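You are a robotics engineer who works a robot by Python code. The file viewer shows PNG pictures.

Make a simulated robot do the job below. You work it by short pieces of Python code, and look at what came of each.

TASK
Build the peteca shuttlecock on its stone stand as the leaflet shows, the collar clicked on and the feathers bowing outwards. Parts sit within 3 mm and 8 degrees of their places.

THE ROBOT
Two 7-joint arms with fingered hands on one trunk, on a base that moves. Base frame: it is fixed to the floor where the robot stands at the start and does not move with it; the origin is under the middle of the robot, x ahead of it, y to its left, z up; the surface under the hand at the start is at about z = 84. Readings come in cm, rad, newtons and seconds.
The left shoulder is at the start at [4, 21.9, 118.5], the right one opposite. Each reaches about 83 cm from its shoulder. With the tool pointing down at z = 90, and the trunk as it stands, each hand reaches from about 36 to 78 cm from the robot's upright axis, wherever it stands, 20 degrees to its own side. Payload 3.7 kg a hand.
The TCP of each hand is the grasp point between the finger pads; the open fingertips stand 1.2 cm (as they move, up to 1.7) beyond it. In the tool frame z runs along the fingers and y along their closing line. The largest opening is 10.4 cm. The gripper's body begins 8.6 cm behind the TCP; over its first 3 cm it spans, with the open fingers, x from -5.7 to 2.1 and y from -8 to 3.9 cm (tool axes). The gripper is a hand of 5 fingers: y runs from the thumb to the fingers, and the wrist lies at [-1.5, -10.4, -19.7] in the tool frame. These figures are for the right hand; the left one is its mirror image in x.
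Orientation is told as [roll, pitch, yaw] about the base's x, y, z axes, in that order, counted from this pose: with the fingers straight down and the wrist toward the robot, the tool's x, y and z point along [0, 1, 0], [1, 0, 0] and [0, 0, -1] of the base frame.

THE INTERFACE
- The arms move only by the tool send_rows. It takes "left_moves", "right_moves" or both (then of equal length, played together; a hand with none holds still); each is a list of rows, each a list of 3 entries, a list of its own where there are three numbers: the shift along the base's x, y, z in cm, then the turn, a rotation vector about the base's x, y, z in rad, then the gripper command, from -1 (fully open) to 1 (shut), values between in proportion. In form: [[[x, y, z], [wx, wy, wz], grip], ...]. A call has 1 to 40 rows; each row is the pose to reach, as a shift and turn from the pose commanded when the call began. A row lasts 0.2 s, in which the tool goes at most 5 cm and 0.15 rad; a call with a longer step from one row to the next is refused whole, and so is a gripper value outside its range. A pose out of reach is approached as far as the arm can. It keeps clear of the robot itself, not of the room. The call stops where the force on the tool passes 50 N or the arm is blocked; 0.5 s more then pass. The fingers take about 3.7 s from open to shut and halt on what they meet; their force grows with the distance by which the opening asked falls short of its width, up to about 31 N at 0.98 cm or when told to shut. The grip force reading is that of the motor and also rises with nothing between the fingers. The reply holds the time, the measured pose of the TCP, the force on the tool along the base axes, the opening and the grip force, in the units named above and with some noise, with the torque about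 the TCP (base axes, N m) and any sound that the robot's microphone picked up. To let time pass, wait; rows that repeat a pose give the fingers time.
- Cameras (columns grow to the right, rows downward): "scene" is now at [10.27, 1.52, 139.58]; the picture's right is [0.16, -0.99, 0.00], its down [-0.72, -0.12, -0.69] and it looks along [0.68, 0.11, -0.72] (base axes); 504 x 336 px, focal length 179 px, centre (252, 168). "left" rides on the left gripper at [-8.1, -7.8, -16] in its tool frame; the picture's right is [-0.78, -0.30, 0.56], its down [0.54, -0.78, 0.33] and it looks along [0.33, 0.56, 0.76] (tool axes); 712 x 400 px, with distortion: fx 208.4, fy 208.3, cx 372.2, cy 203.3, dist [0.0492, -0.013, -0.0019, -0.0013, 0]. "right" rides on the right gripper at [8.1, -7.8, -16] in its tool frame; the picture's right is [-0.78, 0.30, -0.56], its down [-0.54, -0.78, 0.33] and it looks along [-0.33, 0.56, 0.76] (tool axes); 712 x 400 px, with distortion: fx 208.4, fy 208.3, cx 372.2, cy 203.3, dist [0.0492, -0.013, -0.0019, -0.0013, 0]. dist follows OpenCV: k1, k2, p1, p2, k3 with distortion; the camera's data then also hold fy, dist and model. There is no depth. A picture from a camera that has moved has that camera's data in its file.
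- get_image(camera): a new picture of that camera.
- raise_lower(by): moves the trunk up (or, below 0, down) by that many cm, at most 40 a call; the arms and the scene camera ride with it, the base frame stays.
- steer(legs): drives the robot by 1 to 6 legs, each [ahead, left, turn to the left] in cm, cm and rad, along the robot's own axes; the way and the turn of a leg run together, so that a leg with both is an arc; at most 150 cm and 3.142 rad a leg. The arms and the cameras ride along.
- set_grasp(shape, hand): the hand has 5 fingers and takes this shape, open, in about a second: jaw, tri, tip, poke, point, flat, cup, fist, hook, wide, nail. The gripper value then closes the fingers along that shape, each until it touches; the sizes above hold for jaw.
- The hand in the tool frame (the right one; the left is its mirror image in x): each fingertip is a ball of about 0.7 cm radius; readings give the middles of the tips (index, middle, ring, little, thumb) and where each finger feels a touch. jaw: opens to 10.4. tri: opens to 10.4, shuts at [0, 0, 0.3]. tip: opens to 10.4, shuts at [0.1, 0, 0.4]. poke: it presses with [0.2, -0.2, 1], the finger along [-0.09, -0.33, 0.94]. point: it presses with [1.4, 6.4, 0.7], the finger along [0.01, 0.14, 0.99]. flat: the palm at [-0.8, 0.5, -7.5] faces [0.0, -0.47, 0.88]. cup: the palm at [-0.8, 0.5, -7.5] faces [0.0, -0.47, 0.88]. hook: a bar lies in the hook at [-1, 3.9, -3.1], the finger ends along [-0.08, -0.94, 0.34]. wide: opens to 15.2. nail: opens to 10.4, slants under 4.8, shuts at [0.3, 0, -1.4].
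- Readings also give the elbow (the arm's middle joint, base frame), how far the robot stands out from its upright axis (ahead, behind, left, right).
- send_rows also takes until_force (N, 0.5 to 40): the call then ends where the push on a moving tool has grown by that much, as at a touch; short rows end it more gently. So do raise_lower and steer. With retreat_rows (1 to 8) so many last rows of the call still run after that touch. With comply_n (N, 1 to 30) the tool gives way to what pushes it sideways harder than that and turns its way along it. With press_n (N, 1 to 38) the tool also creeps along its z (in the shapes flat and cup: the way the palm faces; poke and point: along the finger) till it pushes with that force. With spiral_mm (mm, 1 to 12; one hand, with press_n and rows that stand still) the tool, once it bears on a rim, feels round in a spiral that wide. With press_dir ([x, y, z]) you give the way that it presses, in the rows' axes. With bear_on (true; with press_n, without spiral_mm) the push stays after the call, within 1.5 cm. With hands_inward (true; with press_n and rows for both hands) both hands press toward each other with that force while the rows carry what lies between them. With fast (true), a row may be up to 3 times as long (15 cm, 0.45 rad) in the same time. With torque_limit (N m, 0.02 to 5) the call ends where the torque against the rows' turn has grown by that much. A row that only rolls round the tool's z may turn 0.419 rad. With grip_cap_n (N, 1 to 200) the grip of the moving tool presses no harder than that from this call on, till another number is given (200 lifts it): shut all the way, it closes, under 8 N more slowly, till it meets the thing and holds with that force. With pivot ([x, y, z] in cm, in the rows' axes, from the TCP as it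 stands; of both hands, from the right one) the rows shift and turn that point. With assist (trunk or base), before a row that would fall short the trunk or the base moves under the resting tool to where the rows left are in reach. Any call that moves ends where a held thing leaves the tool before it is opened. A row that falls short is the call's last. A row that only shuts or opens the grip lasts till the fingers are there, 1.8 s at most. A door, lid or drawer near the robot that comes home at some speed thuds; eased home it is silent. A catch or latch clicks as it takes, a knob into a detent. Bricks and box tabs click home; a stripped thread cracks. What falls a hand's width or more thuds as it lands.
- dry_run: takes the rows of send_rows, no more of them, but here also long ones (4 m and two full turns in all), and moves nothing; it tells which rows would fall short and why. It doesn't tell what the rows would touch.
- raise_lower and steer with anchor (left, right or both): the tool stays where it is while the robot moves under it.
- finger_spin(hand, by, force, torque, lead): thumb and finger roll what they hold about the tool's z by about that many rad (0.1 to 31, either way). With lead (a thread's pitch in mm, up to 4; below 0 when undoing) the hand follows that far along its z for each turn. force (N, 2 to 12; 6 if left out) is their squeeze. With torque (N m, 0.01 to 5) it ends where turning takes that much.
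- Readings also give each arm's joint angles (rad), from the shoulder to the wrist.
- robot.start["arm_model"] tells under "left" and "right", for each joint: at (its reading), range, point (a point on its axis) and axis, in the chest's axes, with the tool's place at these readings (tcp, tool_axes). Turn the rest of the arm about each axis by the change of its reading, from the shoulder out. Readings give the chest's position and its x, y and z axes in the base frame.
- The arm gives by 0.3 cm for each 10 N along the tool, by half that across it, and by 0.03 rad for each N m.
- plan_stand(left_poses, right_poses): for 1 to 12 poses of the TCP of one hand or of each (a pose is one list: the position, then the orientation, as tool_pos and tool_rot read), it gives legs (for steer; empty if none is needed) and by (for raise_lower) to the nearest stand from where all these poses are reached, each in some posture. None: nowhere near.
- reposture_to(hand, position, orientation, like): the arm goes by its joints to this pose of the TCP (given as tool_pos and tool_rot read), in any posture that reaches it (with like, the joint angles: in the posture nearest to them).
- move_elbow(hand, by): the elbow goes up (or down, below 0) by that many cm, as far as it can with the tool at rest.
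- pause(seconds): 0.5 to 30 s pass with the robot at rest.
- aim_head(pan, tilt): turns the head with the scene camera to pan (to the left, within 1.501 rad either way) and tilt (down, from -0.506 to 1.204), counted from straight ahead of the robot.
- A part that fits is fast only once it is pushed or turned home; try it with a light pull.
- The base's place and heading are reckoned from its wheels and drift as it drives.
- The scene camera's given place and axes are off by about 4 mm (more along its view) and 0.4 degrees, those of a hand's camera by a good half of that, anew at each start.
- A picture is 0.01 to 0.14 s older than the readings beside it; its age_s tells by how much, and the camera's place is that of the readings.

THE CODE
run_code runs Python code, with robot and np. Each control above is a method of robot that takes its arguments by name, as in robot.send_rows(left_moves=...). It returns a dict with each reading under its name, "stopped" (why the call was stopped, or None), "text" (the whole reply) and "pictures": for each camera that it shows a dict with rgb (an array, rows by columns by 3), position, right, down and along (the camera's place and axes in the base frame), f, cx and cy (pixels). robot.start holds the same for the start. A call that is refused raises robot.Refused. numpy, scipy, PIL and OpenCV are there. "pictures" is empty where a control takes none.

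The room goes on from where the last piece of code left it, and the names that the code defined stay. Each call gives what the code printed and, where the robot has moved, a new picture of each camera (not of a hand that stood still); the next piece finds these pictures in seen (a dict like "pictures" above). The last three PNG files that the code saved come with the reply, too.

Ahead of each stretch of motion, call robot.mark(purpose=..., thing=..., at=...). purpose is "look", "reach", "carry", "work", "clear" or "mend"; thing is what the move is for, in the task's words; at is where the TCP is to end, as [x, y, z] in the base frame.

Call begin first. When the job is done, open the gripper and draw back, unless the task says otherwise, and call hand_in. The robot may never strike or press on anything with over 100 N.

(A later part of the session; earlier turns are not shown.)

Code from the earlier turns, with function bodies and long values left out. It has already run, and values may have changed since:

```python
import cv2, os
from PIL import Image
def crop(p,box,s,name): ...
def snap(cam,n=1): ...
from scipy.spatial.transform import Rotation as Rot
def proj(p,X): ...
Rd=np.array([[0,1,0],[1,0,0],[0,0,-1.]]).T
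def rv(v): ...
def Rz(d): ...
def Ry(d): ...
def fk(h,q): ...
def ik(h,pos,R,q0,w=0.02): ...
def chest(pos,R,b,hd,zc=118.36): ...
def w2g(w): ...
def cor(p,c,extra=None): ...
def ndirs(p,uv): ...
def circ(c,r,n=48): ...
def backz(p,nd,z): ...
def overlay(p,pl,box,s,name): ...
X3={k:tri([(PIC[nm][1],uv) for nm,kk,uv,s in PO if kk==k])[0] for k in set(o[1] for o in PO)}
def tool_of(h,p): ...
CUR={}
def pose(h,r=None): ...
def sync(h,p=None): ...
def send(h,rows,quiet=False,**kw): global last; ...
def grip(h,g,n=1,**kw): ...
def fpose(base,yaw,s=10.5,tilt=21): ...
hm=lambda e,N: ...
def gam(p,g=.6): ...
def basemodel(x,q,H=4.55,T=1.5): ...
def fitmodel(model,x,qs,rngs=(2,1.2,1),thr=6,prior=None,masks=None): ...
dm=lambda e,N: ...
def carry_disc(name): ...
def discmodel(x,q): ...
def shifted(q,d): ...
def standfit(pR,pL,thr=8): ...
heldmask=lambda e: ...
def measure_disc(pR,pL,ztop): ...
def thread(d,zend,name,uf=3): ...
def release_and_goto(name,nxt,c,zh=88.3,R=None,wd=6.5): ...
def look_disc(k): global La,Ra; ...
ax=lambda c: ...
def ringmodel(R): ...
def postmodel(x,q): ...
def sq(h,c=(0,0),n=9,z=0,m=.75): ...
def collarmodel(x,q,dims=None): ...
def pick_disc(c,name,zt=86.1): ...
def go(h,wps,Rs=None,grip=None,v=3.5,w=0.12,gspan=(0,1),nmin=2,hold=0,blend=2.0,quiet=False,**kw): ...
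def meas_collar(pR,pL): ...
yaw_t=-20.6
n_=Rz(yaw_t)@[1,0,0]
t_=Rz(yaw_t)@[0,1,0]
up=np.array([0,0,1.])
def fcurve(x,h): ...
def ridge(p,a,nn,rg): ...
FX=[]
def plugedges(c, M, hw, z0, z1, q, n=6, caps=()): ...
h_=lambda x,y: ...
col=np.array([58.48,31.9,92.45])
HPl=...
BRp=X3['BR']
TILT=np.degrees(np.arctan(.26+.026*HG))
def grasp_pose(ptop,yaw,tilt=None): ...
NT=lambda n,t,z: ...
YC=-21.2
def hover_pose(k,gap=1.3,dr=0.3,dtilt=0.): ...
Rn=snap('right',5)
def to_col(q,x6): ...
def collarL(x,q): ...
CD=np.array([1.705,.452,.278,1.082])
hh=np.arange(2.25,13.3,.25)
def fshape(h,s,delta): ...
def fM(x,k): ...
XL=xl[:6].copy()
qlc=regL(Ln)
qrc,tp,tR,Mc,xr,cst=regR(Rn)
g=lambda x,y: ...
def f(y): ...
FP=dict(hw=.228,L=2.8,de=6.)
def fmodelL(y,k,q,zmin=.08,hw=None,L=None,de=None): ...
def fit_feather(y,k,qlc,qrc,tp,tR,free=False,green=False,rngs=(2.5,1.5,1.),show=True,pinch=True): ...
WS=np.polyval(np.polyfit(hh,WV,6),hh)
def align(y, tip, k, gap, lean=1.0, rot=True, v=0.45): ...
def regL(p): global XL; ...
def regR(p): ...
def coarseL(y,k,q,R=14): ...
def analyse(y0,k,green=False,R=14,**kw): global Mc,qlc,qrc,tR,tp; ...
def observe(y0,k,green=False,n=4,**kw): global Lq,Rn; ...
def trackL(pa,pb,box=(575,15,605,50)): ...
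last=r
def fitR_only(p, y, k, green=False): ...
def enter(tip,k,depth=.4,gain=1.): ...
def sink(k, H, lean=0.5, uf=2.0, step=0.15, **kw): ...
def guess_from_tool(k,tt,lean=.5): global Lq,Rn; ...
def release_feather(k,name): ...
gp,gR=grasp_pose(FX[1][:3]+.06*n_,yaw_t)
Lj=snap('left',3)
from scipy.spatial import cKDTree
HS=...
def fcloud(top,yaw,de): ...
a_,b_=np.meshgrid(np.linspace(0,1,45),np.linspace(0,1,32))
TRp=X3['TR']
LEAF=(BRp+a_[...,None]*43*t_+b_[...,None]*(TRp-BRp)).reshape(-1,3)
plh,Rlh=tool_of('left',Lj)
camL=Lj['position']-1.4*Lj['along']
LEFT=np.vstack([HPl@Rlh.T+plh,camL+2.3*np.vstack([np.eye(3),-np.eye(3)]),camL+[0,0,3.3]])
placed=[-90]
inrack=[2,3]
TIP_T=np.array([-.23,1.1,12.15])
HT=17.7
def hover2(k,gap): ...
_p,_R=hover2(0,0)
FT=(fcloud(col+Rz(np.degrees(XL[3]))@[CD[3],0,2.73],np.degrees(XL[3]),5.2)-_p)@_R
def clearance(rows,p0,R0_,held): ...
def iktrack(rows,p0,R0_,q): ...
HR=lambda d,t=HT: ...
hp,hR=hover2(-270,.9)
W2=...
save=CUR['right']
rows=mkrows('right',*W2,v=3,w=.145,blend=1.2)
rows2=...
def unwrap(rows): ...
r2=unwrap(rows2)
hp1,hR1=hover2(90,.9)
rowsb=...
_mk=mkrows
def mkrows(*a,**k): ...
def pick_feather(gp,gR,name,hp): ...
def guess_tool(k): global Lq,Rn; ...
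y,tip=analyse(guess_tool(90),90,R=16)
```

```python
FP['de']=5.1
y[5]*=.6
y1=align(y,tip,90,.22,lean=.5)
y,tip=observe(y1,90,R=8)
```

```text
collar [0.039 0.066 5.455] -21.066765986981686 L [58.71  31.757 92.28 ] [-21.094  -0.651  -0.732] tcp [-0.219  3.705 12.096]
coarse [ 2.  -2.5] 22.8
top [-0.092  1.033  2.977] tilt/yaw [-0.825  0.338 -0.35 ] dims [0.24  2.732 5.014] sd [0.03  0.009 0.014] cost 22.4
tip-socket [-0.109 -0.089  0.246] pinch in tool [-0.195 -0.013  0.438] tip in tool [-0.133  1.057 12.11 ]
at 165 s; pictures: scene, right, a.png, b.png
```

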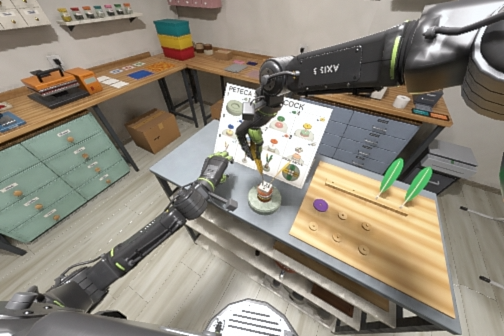

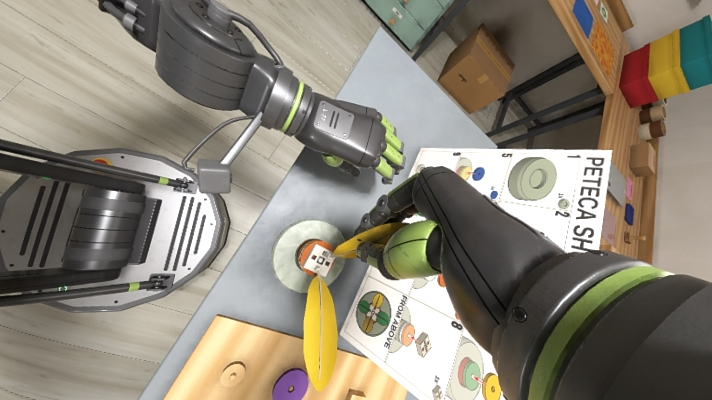

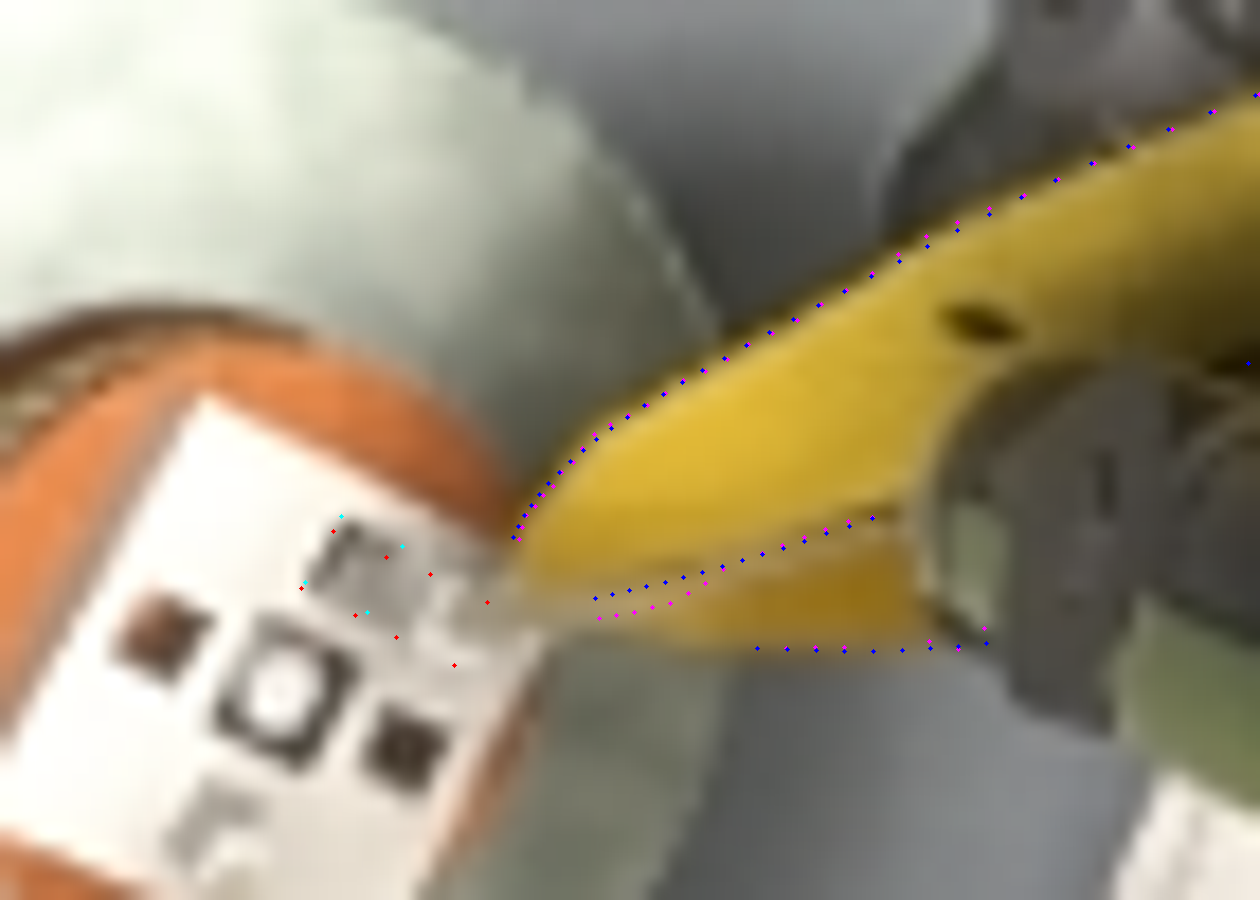

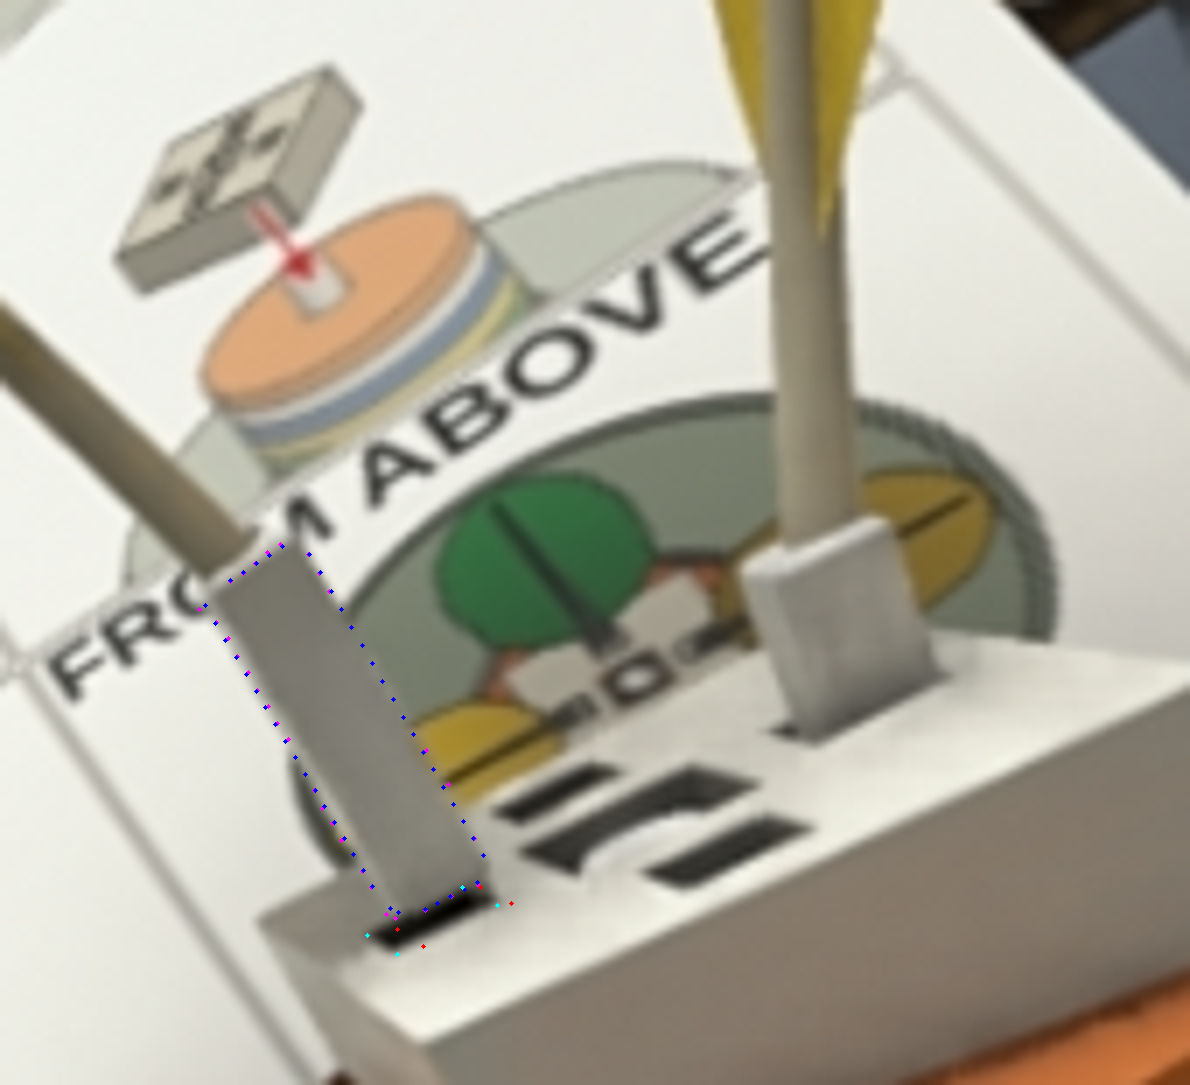

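```python
from scipy.ndimage import gaussian_filter
def synth_fit(y,k,name='c.png',rng=.24,psf=None):
    q=qrc;sc=Rz(k)@[CD[3],0,0];u0,v0=np.floor(proj(q,sc)[0]).astype(int)-8;N=20;SS=12
    Y=q['rgb'][v0:v0+N,u0:u0+N].astype(float)@[.299,.587,.114]
    def poly(P):
        m=np.zeros((N*SS,N*SS),np.uint8);uv=(proj(q,P)-[u0,v0])*SS-.5
        cv2.fillConvexPoly(m,cv2.convexHull(np.round(uv*16).astype(np.int32)),1,shift=4);return m>0
    sqr=lambda c,h,M=np.eye(3):np.array([c+M@[a*h,b*h,0] for a in(1,-1) for b in(1,-1)])
    def down(m,ps):
        a=gaussian_filter(m.astype(np.float32),ps[0]*SS).reshape(N,SS,N,SS).mean((1,3));return a+ps[1]*(a-gaussian_filter(a,1.0))
    jj,ii=np.meshgrid(np.arange(N)+.5+u0,np.arange(N)+.5+v0);Wp=(backz(q,ndirs(q,np.c_[jj.ravel(),ii.ravel()]),0)-sc)@Rz(k)
    use=(Wp[:,0]>-.45)&(Wp[:,0]<.42)&(Wp[:,1]<.6)&(Wp[:,1]>-.35)
    hole=poly(sqr(sc,CD[2]));M=fM(y,k);ps=psf or (.45,.5)
    d=y[:3]+M@[0,0,-FP['L']]-qlc['position'];d/=abs(d[0]);out=[]
    for s in np.arange(-rng,rng+.001,.015):
        top=y[:3]+s*d;bot=top+M@[0,0,-FP['L']];cap=poly(sqr(top,.235,M));side=poly(np.vstack([sqr(top,.235,M),sqr(bot,.235,M)]))&~cap
        h=hole&~side&~cap;bg=down(~(h|side|cap),ps).ravel()
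        A=np.c_[bg,bg*Wp[:,1],bg*Wp[:,0],down(side,ps).ravel(),down(cap,ps).ravel()];b=Y.ravel()-DARK*down(h,ps).ravel()
        co=np.linalg.lstsq(A[use],b[use],rcond=None)[0];out.append((np.sqrt(np.mean((A[use]@co-b[use])**2)),s,co,(A@co+DARK*down(h,ps).ravel())))
    e,s,co,im=min(out,key=lambda o:o[0]);print('synth shift',round(s,3),'rms',round(e,1),co,[round(float(o[0]),1) for o in out[::3]])
    vis=np.hstack([Y,np.where(use,im,Y.ravel()*.5).reshape(N,N)]);Image.fromarray(np.clip(vis,0,255).astype(np.uint8)).resize((1000,500),Image.NEAREST).save(name)
    y2=np.array(y);y2[:3]+=s*d;t2=y2[:3]+M@[0,0,-FP['L']];print('tip-socket',t2-sc);return y2,t2
DARK=40
y2,tip2=synth_fit(y,90)
DARK=60;_=synth_fit(y,90,'b.png',psf=(.6,.8));DARK=45
```

```text
synth shift -0.03 rms 15.9 [219.308  63.734  14.086 138.148   2.218] [30.7, 27.4, 23.5, 19.8, 16.9, 16.0, 16.2, 17.1, 18.5, 21.3, 24.7]
tip-socket [-0.139 -0.083  0.26 ]
synth shift 0.09 rms 13.7 [222.999  55.382  11.394 146.789 573.19 ] [30.1, 26.4, 22.3, 18.5, 15.3, 14.2, 13.9, 13.7, 13.9, 15.5, 17.9]
tip-socket [-0.019 -0.105  0.209]
at 165 s; pictures: c.png, b.png
```

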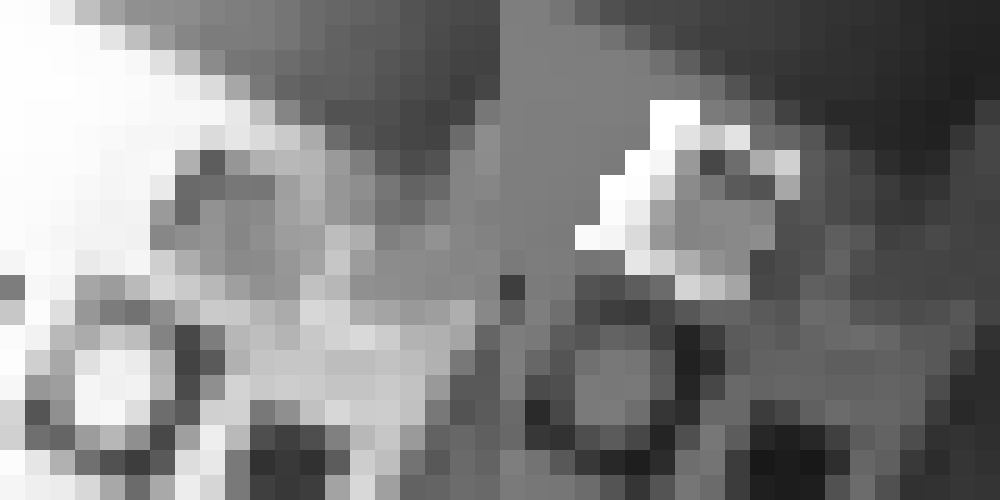

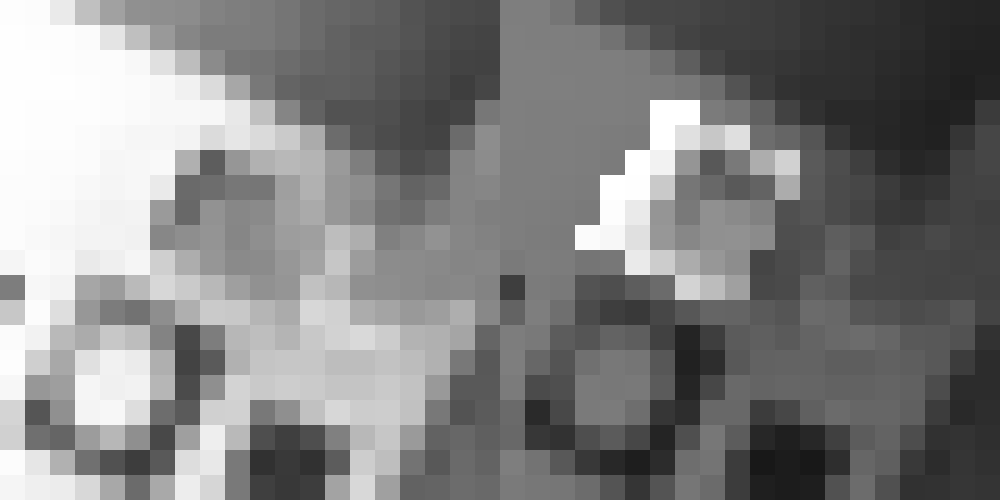

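```python
y[:3]+=[.08,-.012,-.03];tip=y[:3]+fM(y,90)@[0,0,-FP['L']]
y1=enter(tip,90,depth=.28)
y,tip=observe(y1,90,R=10)
```

```text
[0.5, 0.9, 0.0] 7.5
collar [0.024 0.059 5.506] -21.095218413974933 L [58.717 31.763 92.272] [-21.043  -0.65   -0.687] tcp [-0.16   3.779 11.584]
coarse [-1.5 -2.5] 22.4
top [-0.091  1.142  2.583] tilt/yaw [-1.126  0.559 -2.571] dims [0.241 2.73  5.107] sd [0.036 0.012 0.016] cost 23.5
tip-socket [-0.118  0.006 -0.146] pinch in tool [-0.261  0.017  0.316] tip in tool [-0.048  1.011 11.993]
at 166 s; pictures: scene, right, a.png, b.png
```

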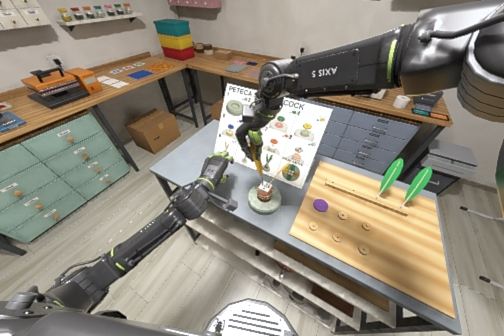

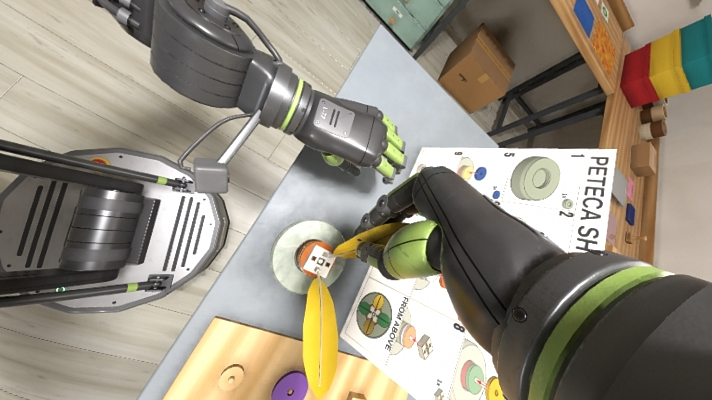

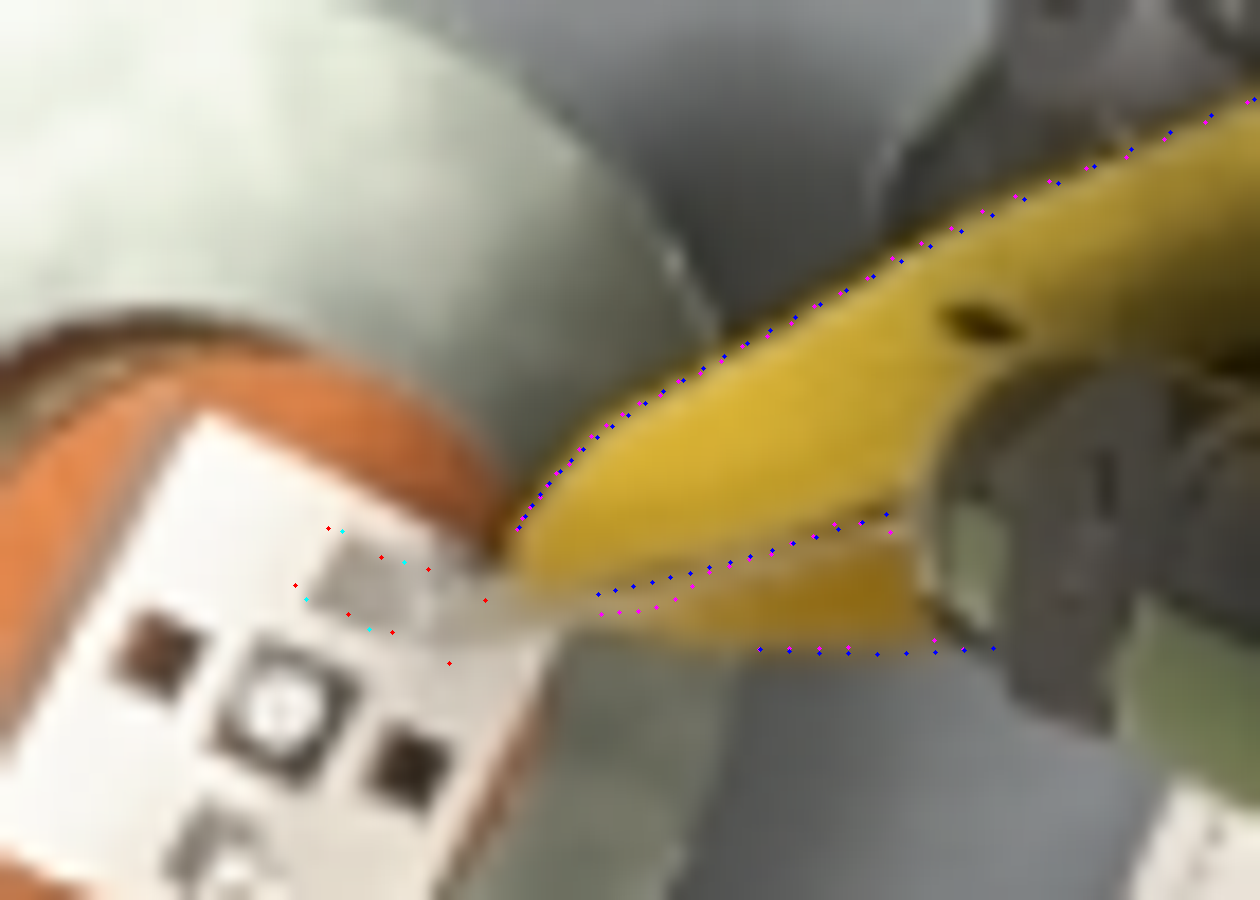

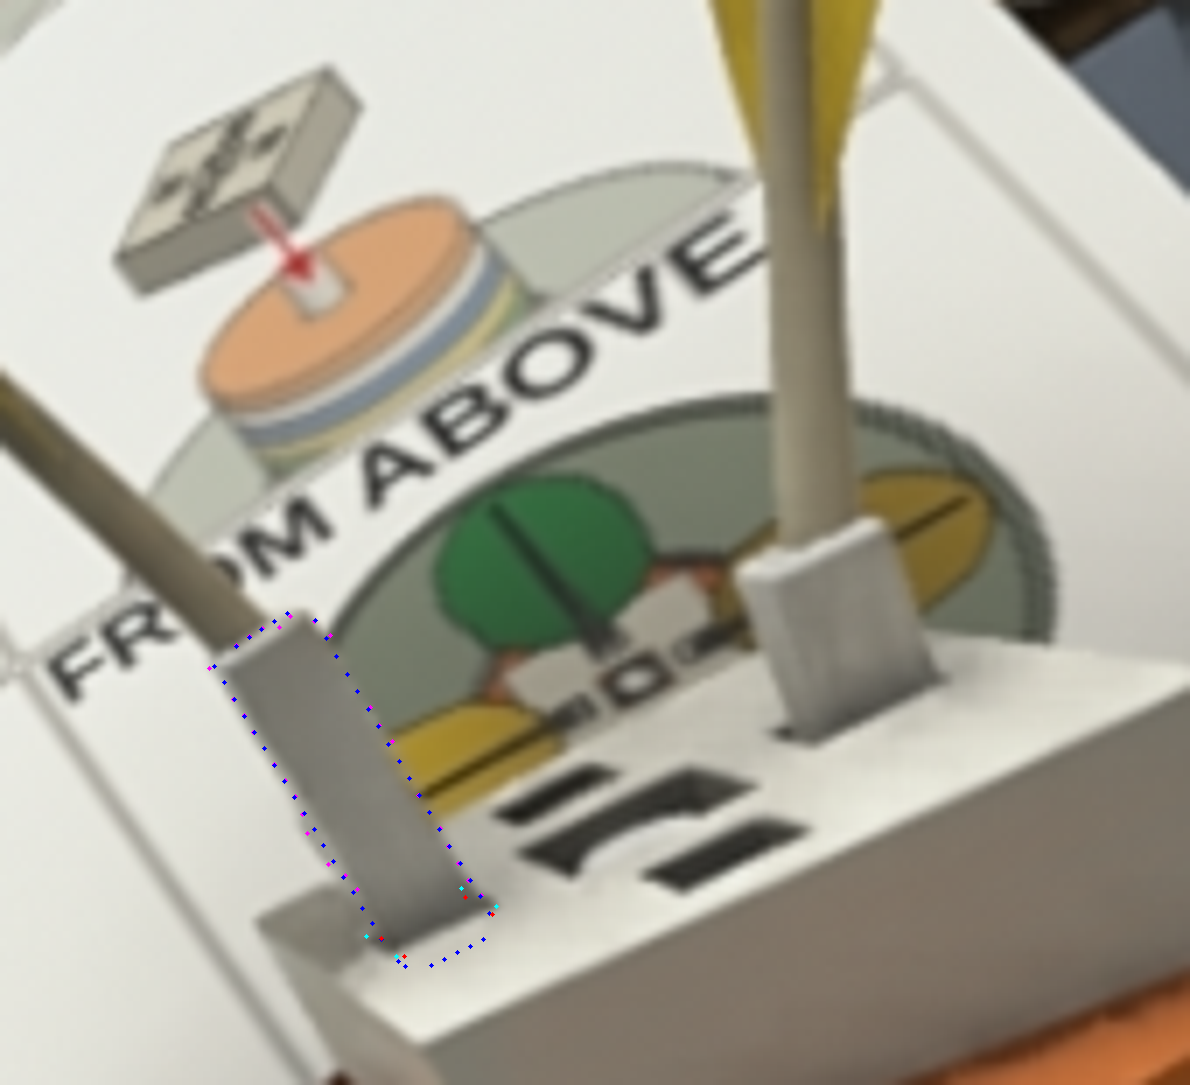

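```python
y[:3]+=[.1,-.015,-.04];tip=y[:3]+fM(y,90)@[0,0,-FP['L']];tt=tR.T@(tip-tp)
r=sink(90,1.5,lean=.8)
y,tip=analyse(guess_from_tool(90,tt),90,R=10)
```

```text
lateral [-0.207  0.022  0.   ]
clock: 169.2
right_tool_pos: [59.51, 35.68, 102.71]
right_tool_rot: [-0.007, 0.309, 1.172]
right_ft_force: [0.0, 0.3, 1.2]
right_torque: [-0.05, -0.03, -0.02]
right_width: 0.0
right_grasp_force: 7.4
right_fingertips: [[0.82, 0.47, 0.44], [-0.87, 0.59, 0.5], [-2.51, -0.42, -6.53], [-3.64, -0.59, -7.02], [0.04, -0.63, 0.3]]
right_touch: [[0.9, -0.04, 0.38], [-0.89, 0.1, 0.44], -, -, [-0.01, -0.16, 0.35]]
right_joint angles: [2.161, -0.024, -2.267, 1.335, -0.67, 0.829, 2.876]
right joints allow a turn about the tool's z of: [0.175, -1.047]
stopped in row 10 (right hand): the force on the tool changed by as much as was asked; the commanded pose now lies on the row's line, as far along as the tool got
collar [0.024 0.052 5.523] -20.751854633920935 L [58.695 31.76  92.283] [-21.024  -0.671  -0.73 ] tcp [-0.338  3.827 10.176]
coarse [-1.5 -0.5] 21.8
top [-0.155  1.145  1.224] tilt/yaw [-1.215 -0.011 -1.928] dims [0.24  2.73  5.109] sd [0.048 0.013 0.02 ] cost 17.5
tip-socket [-0.155  0.005 -1.505] pinch in tool [-0.263 -0.025  0.28 ] tip in tool [-0.197  0.95  11.96 ]
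at 169 s; pictures: scene, right, a.png, b.png
```

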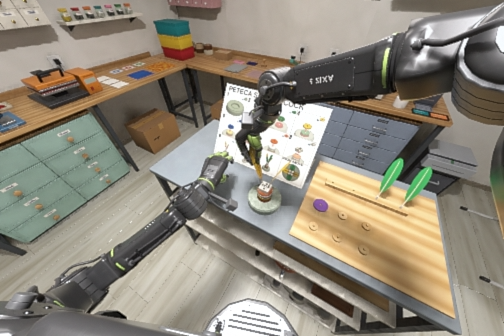

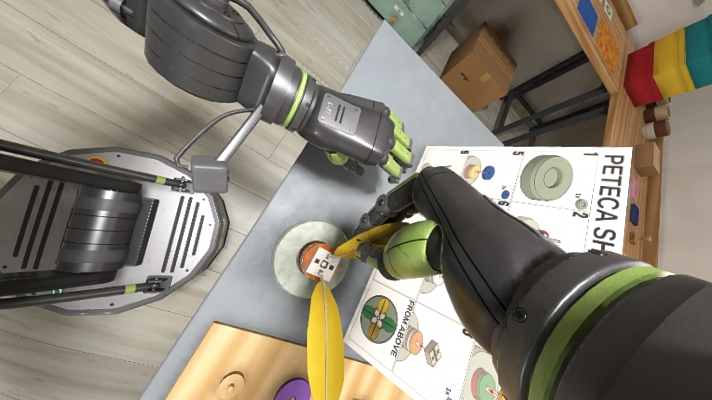

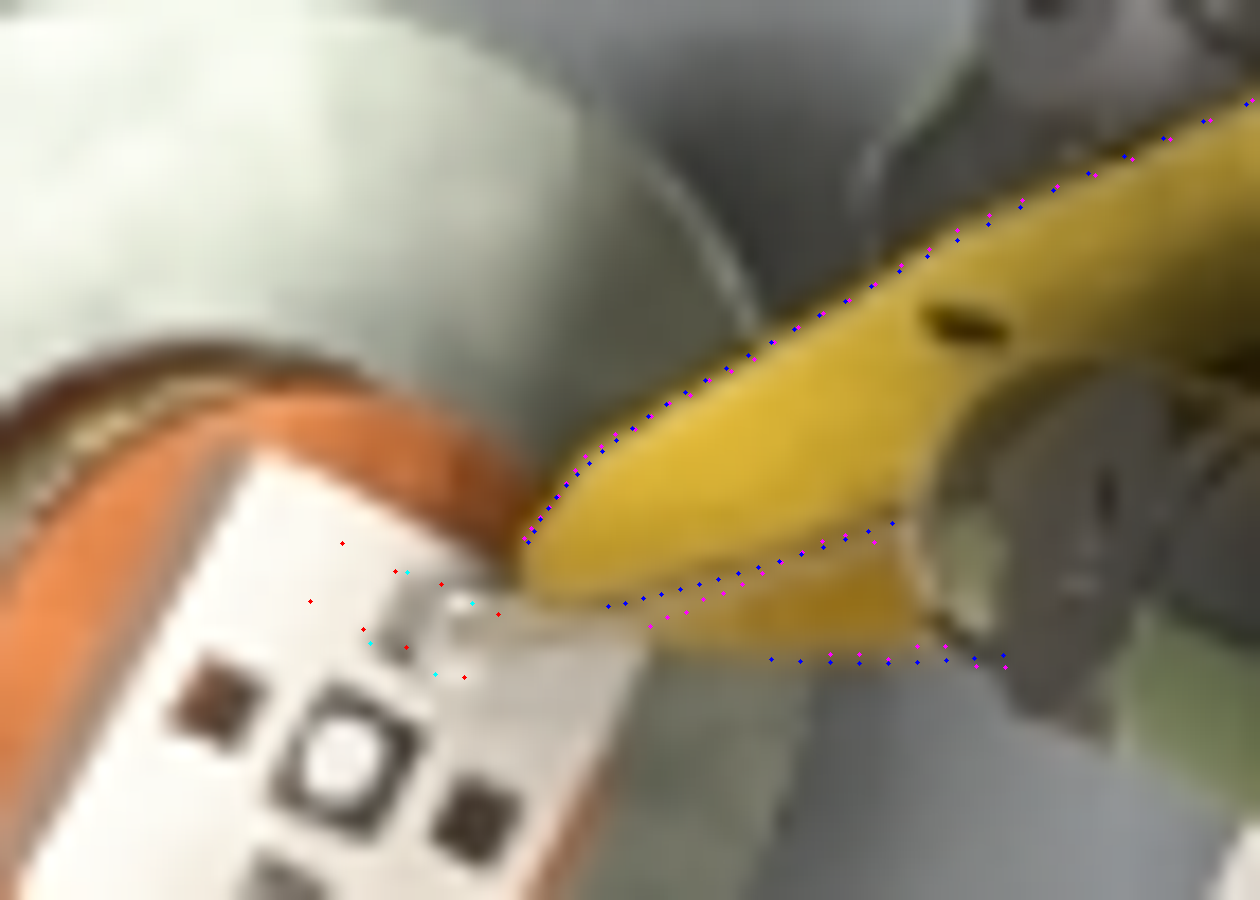

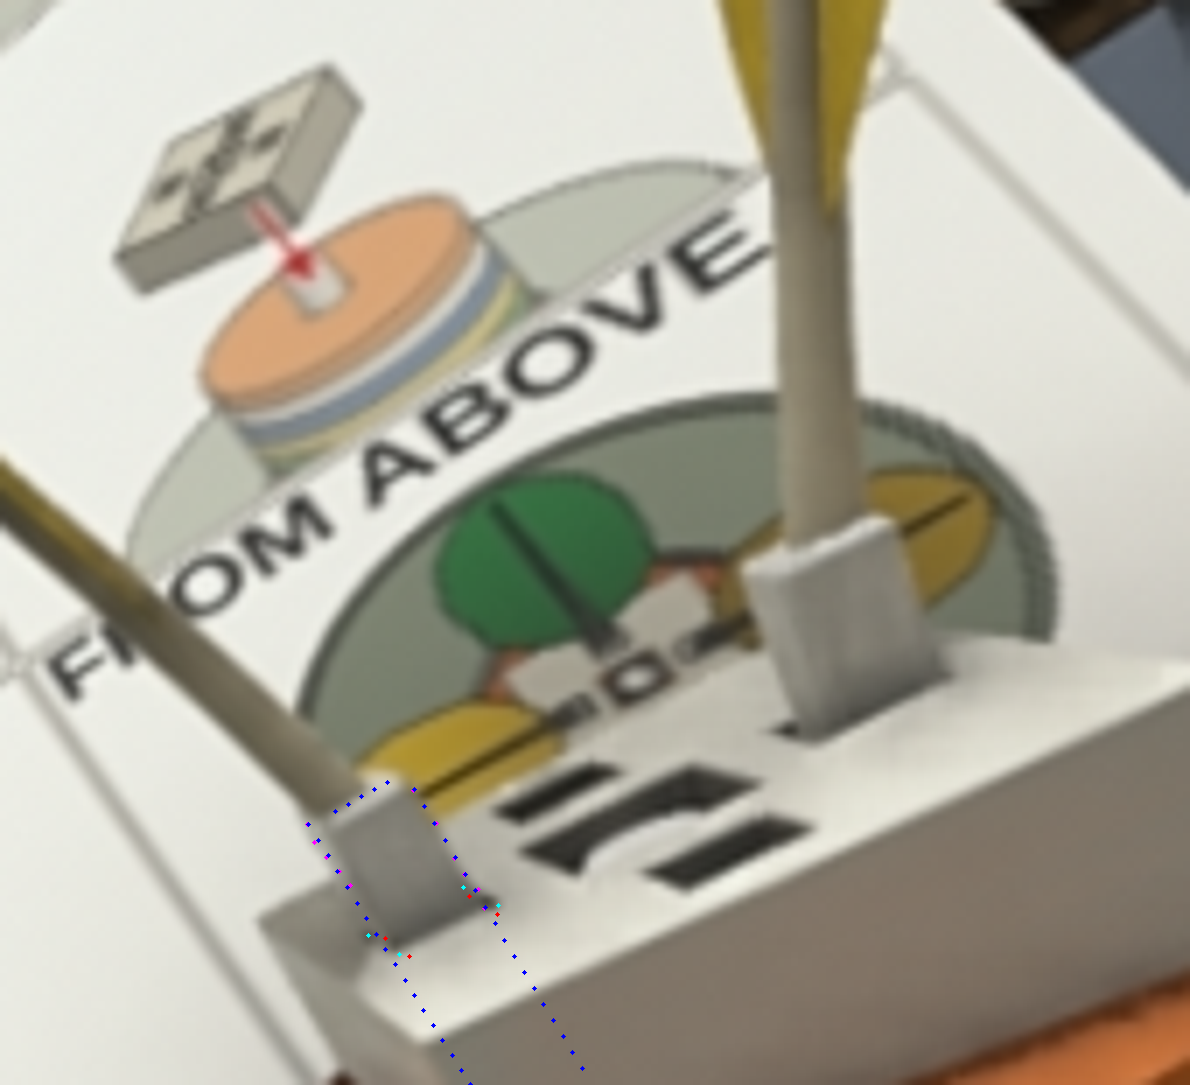

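```python
from PIL import Image
S=snap('scene',3);Rn=snap('right',3);Lq=snap('left',3)
for nm,p in(('a',S),('b',Rn),('c',Lq)):
    im=Image.fromarray(np.clip(p['rgb'],0,255).astype(np.uint8));im.resize((im.width*2,im.height*2),Image.LANCZOS).save(nm+'.png')
```

```text
at 169 s; pictures: a.png, b.png, c.png
```

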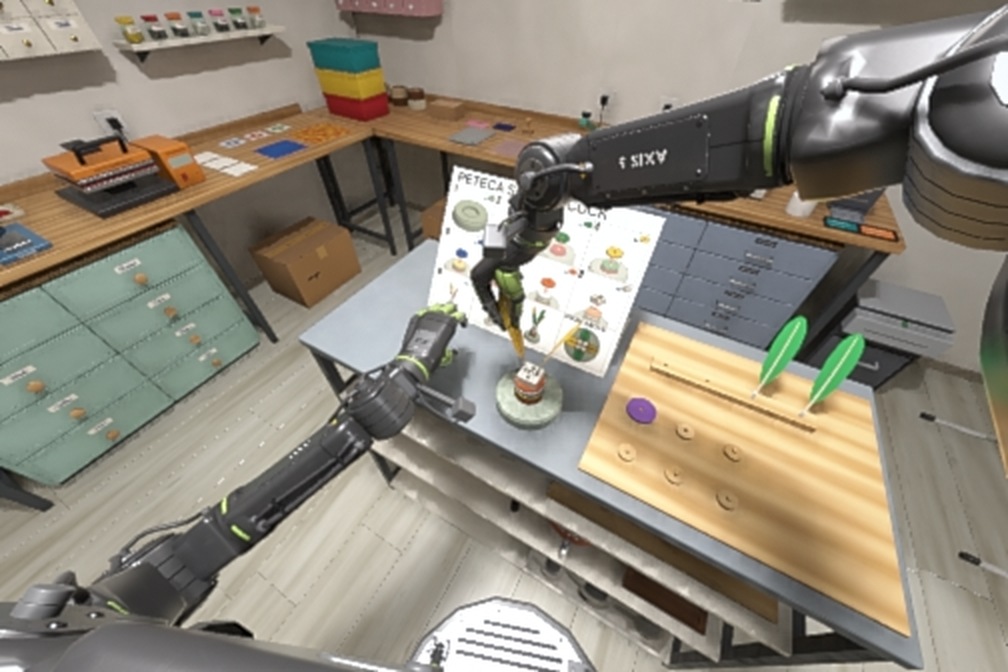

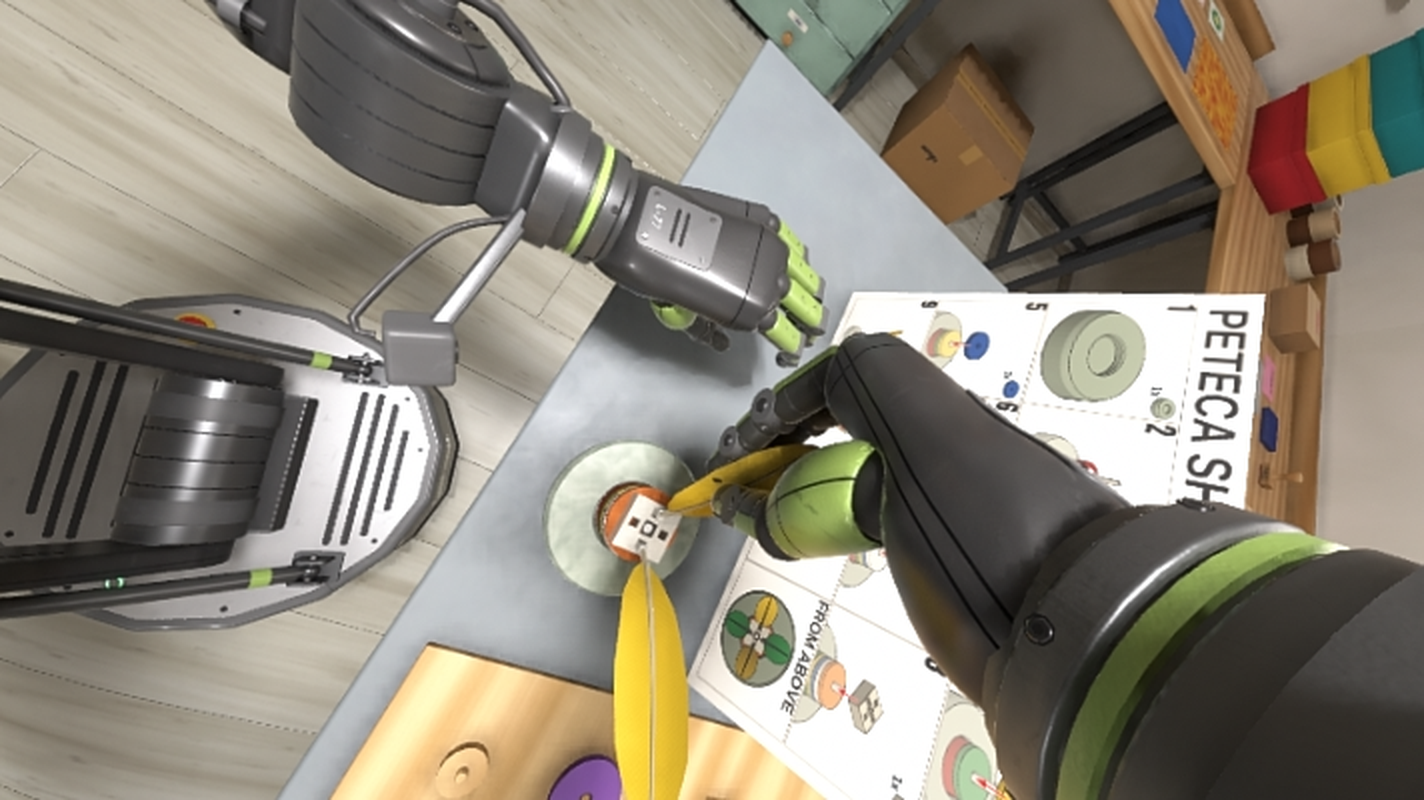

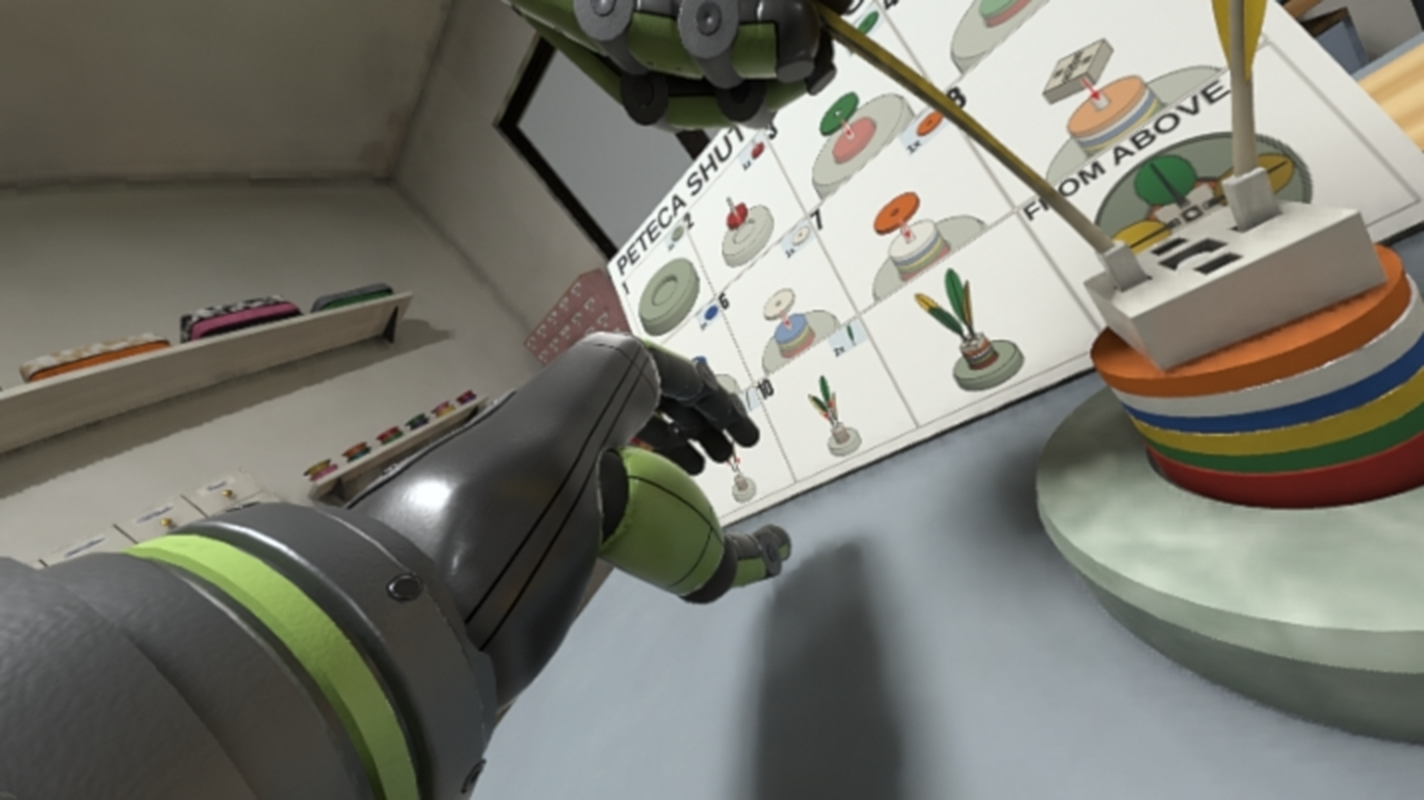

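```python
w1,w2,RR=release_feather(90,'yellow feather')
placed=[-90,90]
gp,gR=grasp_pose(FX[2][:3]+.06*n_,yaw_t);zt=gR[:,2]
p0,R0_=pose('right')
print(p0,w1,w2,[w2@n_,w2@t_], 'gp',gp,gp@n_,gp@t_, 'pre',(gp-10*zt)@n_,(gp-10*zt)[2])
wA=[w1,w2,NT(50,46,113),NT(52,35,112.5)];RA=[RR,RR,HR(-225),HR(-160)]
rows=mkrows('right',wA,RA,w2g(3.2),3,.14,(0,1),2,0,1.2)
clearance(rows,p0,R0_,False)
print(robot.dry_run(right_moves=rows)['text'])
Lq=snap('left',3);crop(Lq,(440,0,712,220),4,'a.png')
```

```text
3.03 None
[ 59.759  35.958 102.605] [ 59.918  36.379 103.205] [ 61.193  39.743 110.259] [np.float64(43.29678958297657), np.float64(58.73146397098341)] gp [67.454 -8.428 96.37 ] 66.10588479976407 15.84399941718108 pre 70.44051826076435 105.38163135110467
19 rows {'leaf': (14.6, 16.0, 99.0, 0.0), 'left': (4.5, 0.0, 99.0, 0.0), 'stack': (10.0, 0.0, 99.0, 0.0), 'placed-90': (5.6, 10.0, 99.0, 0.0), 'placed90': (-0.5, 1.0, 99.0, 0.0), 'rack2': (25.5, 18.0, 99.0, 0.0), 'rack3': (30.8, 18.0, 99.0, 0.0)}
every row is in reach
right fingertips at the last pose, as now bent (base frame): [[58.7, 13.5, 111.5], [58.7, 15.2, 111.5], [59.8, 16.9, 118.1], [59.7, 18.1, 118.7], [63.0, 14.4, 112.9]]
at 171 s; pictures: scene, right, a.png
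```

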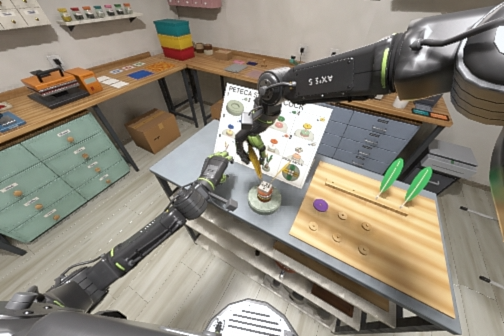

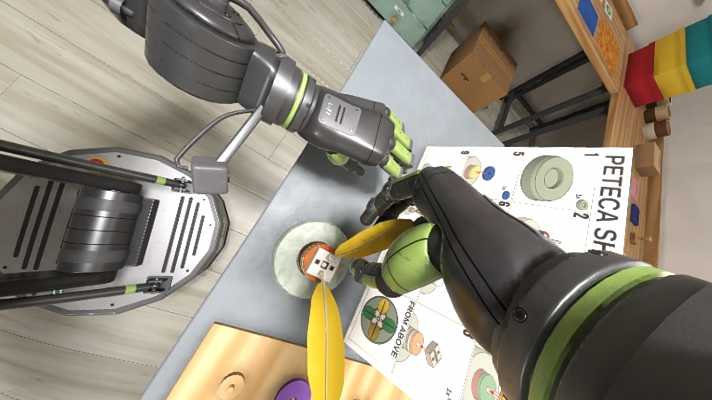

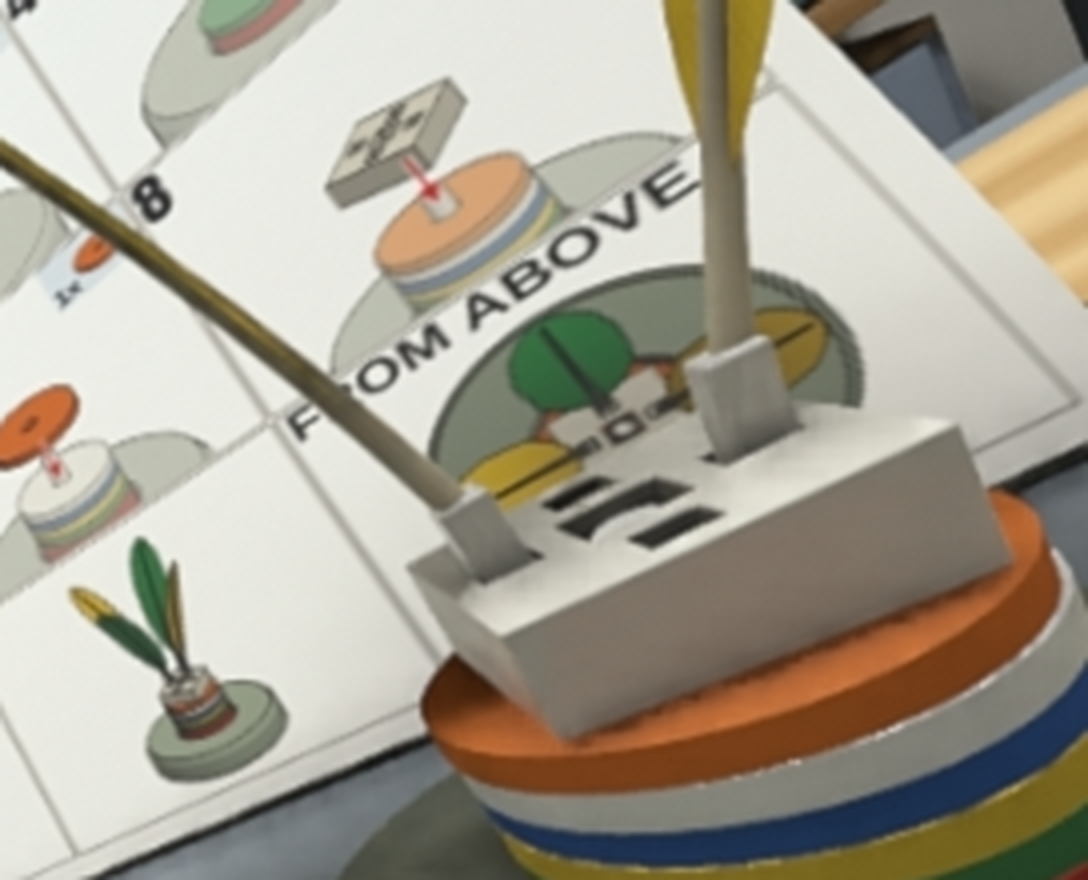

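```python
wA=[w1,w2,NT(49,48,113),NT(54,35,112),NT(61,22,109),gp-10*zt-3*n_+[0,0,.5],gp-10*zt];RA=[RR,RR,HR(-225),HR(-160),HR(-75,22),gR,gR]
rows=mkrows('right',wA,RA,w2g(3.2),3.2,.147,(0,1),2,0,1.2)
clearance(rows,p0,R0_,False)
print(robot.dry_run(right_moves=rows[:40])['text'])
q=np.array(last['right_joints']) if 'right_joints' in last else None
print([k for k in last.keys()])
print(HS.shape,TILT)
for r in rows[:8]: print(np.round(p0+r[0],2),np.round(r[1],2))
```

```text
38 rows {'leaf': (12.4, 18.0, 99.0, 0.0), 'left': (4.6, 0.0, 99.0, 0.0), 'stack': (10.1, 0.0, 99.0, 0.0), 'placed-90': (5.4, 10.0, 99.0, 0.0), 'placed90': (-0.4, 1.0, 99.0, 0.0), 'rack2': (3.2, 36.0, 99.0, 0.0), 'rack3': (6.7, 36.0, 99.0, 0.0)}
every row is in reach
right fingertips at the last pose, as now bent (base frame): [[73.4, -9.9, 104.1], [72.8, -11.4, 104.1], [72.1, -13.0, 110.8], [71.8, -14.2, 111.4], [69.2, -9.3, 106.1]]
['stopped', 'text', 'clock', 'left_tool_pos', 'left_tool_rot', 'left_ft_force', 'left_torque', 'left_width', 'left_grasp_force', 'left_shape', 'left_fingertips', 'left_joint angles', 'left_elbow', 'right_tool_pos', 'right_tool_rot', 'right_ft_force', 'right_torque', 'right_width', 'right_grasp_force', 'right_shape', 'right_fingertips', 'right_joint angles', 'right_elbow', "right joints allow a turn about the tool's z of", 'trunk travel left (down, up)', 'robot x, y, heading', 'stands out', 'chest position', 'chest axes', 'head pan, tilt', 'pictures']
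(20, 4) 25.687554445541554
[ 59.96  36.49 103.5 ] [-0.  0.  0.]
[ 60.31  37.42 105.38] [-0.  0.  0.]
[ 60.82  38.77 108.22] [-0.  0.  0.]
[ 61.3   38.95 110.44] [-0.    0.    0.05]
[ 61.57  36.8  110.93] [-0.   0.   0.2]
[ 61.85  34.66 111.41] [-0.    0.    0.35]
[ 62.13  32.52 111.9 ] [-0.    0.    0.49]
[ 62.41  30.38 112.39] [-0.    0.01  0.64]
at 171 s; pictures: scene
```

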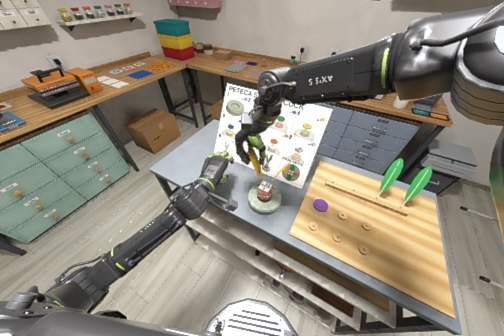

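```python
a=Mc@Rz(90)@[1,0,0]
w2b=w2+1.5*(np.sin(.45)*a+np.cos(.45)*up)
wA=[w1,w2b,NT(49,48,113.3),NT(54,35,112),NT(61,22,109),gp-10*zt-3*n_+[0,0,.5],gp-10*zt];RA=[RR,RR,HR(-225),HR(-160),HR(-75,22),gR,gR]
rows=mkrows('right',wA,RA,w2g(3.2),3.2,.147,(0,1),2,0,1.2)
clearance(rows[4:],p0,R0_,False)
# first stretch: draw back; second: reach
r=go('right',[w1,w2b],[RR,RR],w2g(3.2),v=2.2,blend=.8,quiet=True);assert not r['stopped'];print(r.get('right_touch'))
robot.mark(purpose='reach',thing='green feather',at=list(map(float,gp)))
r=go('right',wA[2:]+[gp-3*zt],RA[2:]+[gR],w2g(3.2),v=3.,w=.147,blend=1.2)
Rj=snap('right',3);sync('right',Rj);print(CUR['right'][0]-(gp-3*zt))
overlay(Rj,[proj(cor(Rj,'right'),fcurve(FX[2],np.arange(0,13.6,.5)))],(230,120,490,340),4,'a.png')
Lq=snap('left',3);crop(Lq,(400,0,712,260),3,'b.png')
```

```text
35 rows {'leaf': (12.4, 15.0, 99.0, 0.0), 'left': (11.2, 0.0, 99.0, 0.0), 'stack': (18.6, 1.0, 99.0, 0.0), 'placed-90': (5.6, 7.0, 99.0, 0.0), 'placed90': (3.2, 0.0, 99.0, 0.0), 'rack2': (3.2, 33.0, 99.0, 0.0), 'rack3': (6.7, 33.0, 99.0, 0.0)}
None
clock: 181.6
right_tool_pos: [68.44, -8.86, 99.13]
right_tool_rot: [-0.005, 0.447, -0.356]
right_ft_force: [0.2, 0.3, 0.4]
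right_torque: [0.01, -0.02, 0.0]
right_width: 3.04
right_grasp_force: 0.1
right_fingertips: [[0.86, 2.31, 0.43], [-0.73, 2.44, 0.37], [-2.55, -0.7, -5.61], [-3.6, -0.76, -6.25], [-0.05, -2.27, 0.33]]
right_joint angles: [1.796, 0.808, -1.899, 1.052, -1.468, 1.34, -2.56]
right joints allow a turn about the tool's z of: [1.222, -0.349]
[-0.289  0.006  0.191]
at 182 s; pictures: scene, right, a.png, b.png
```

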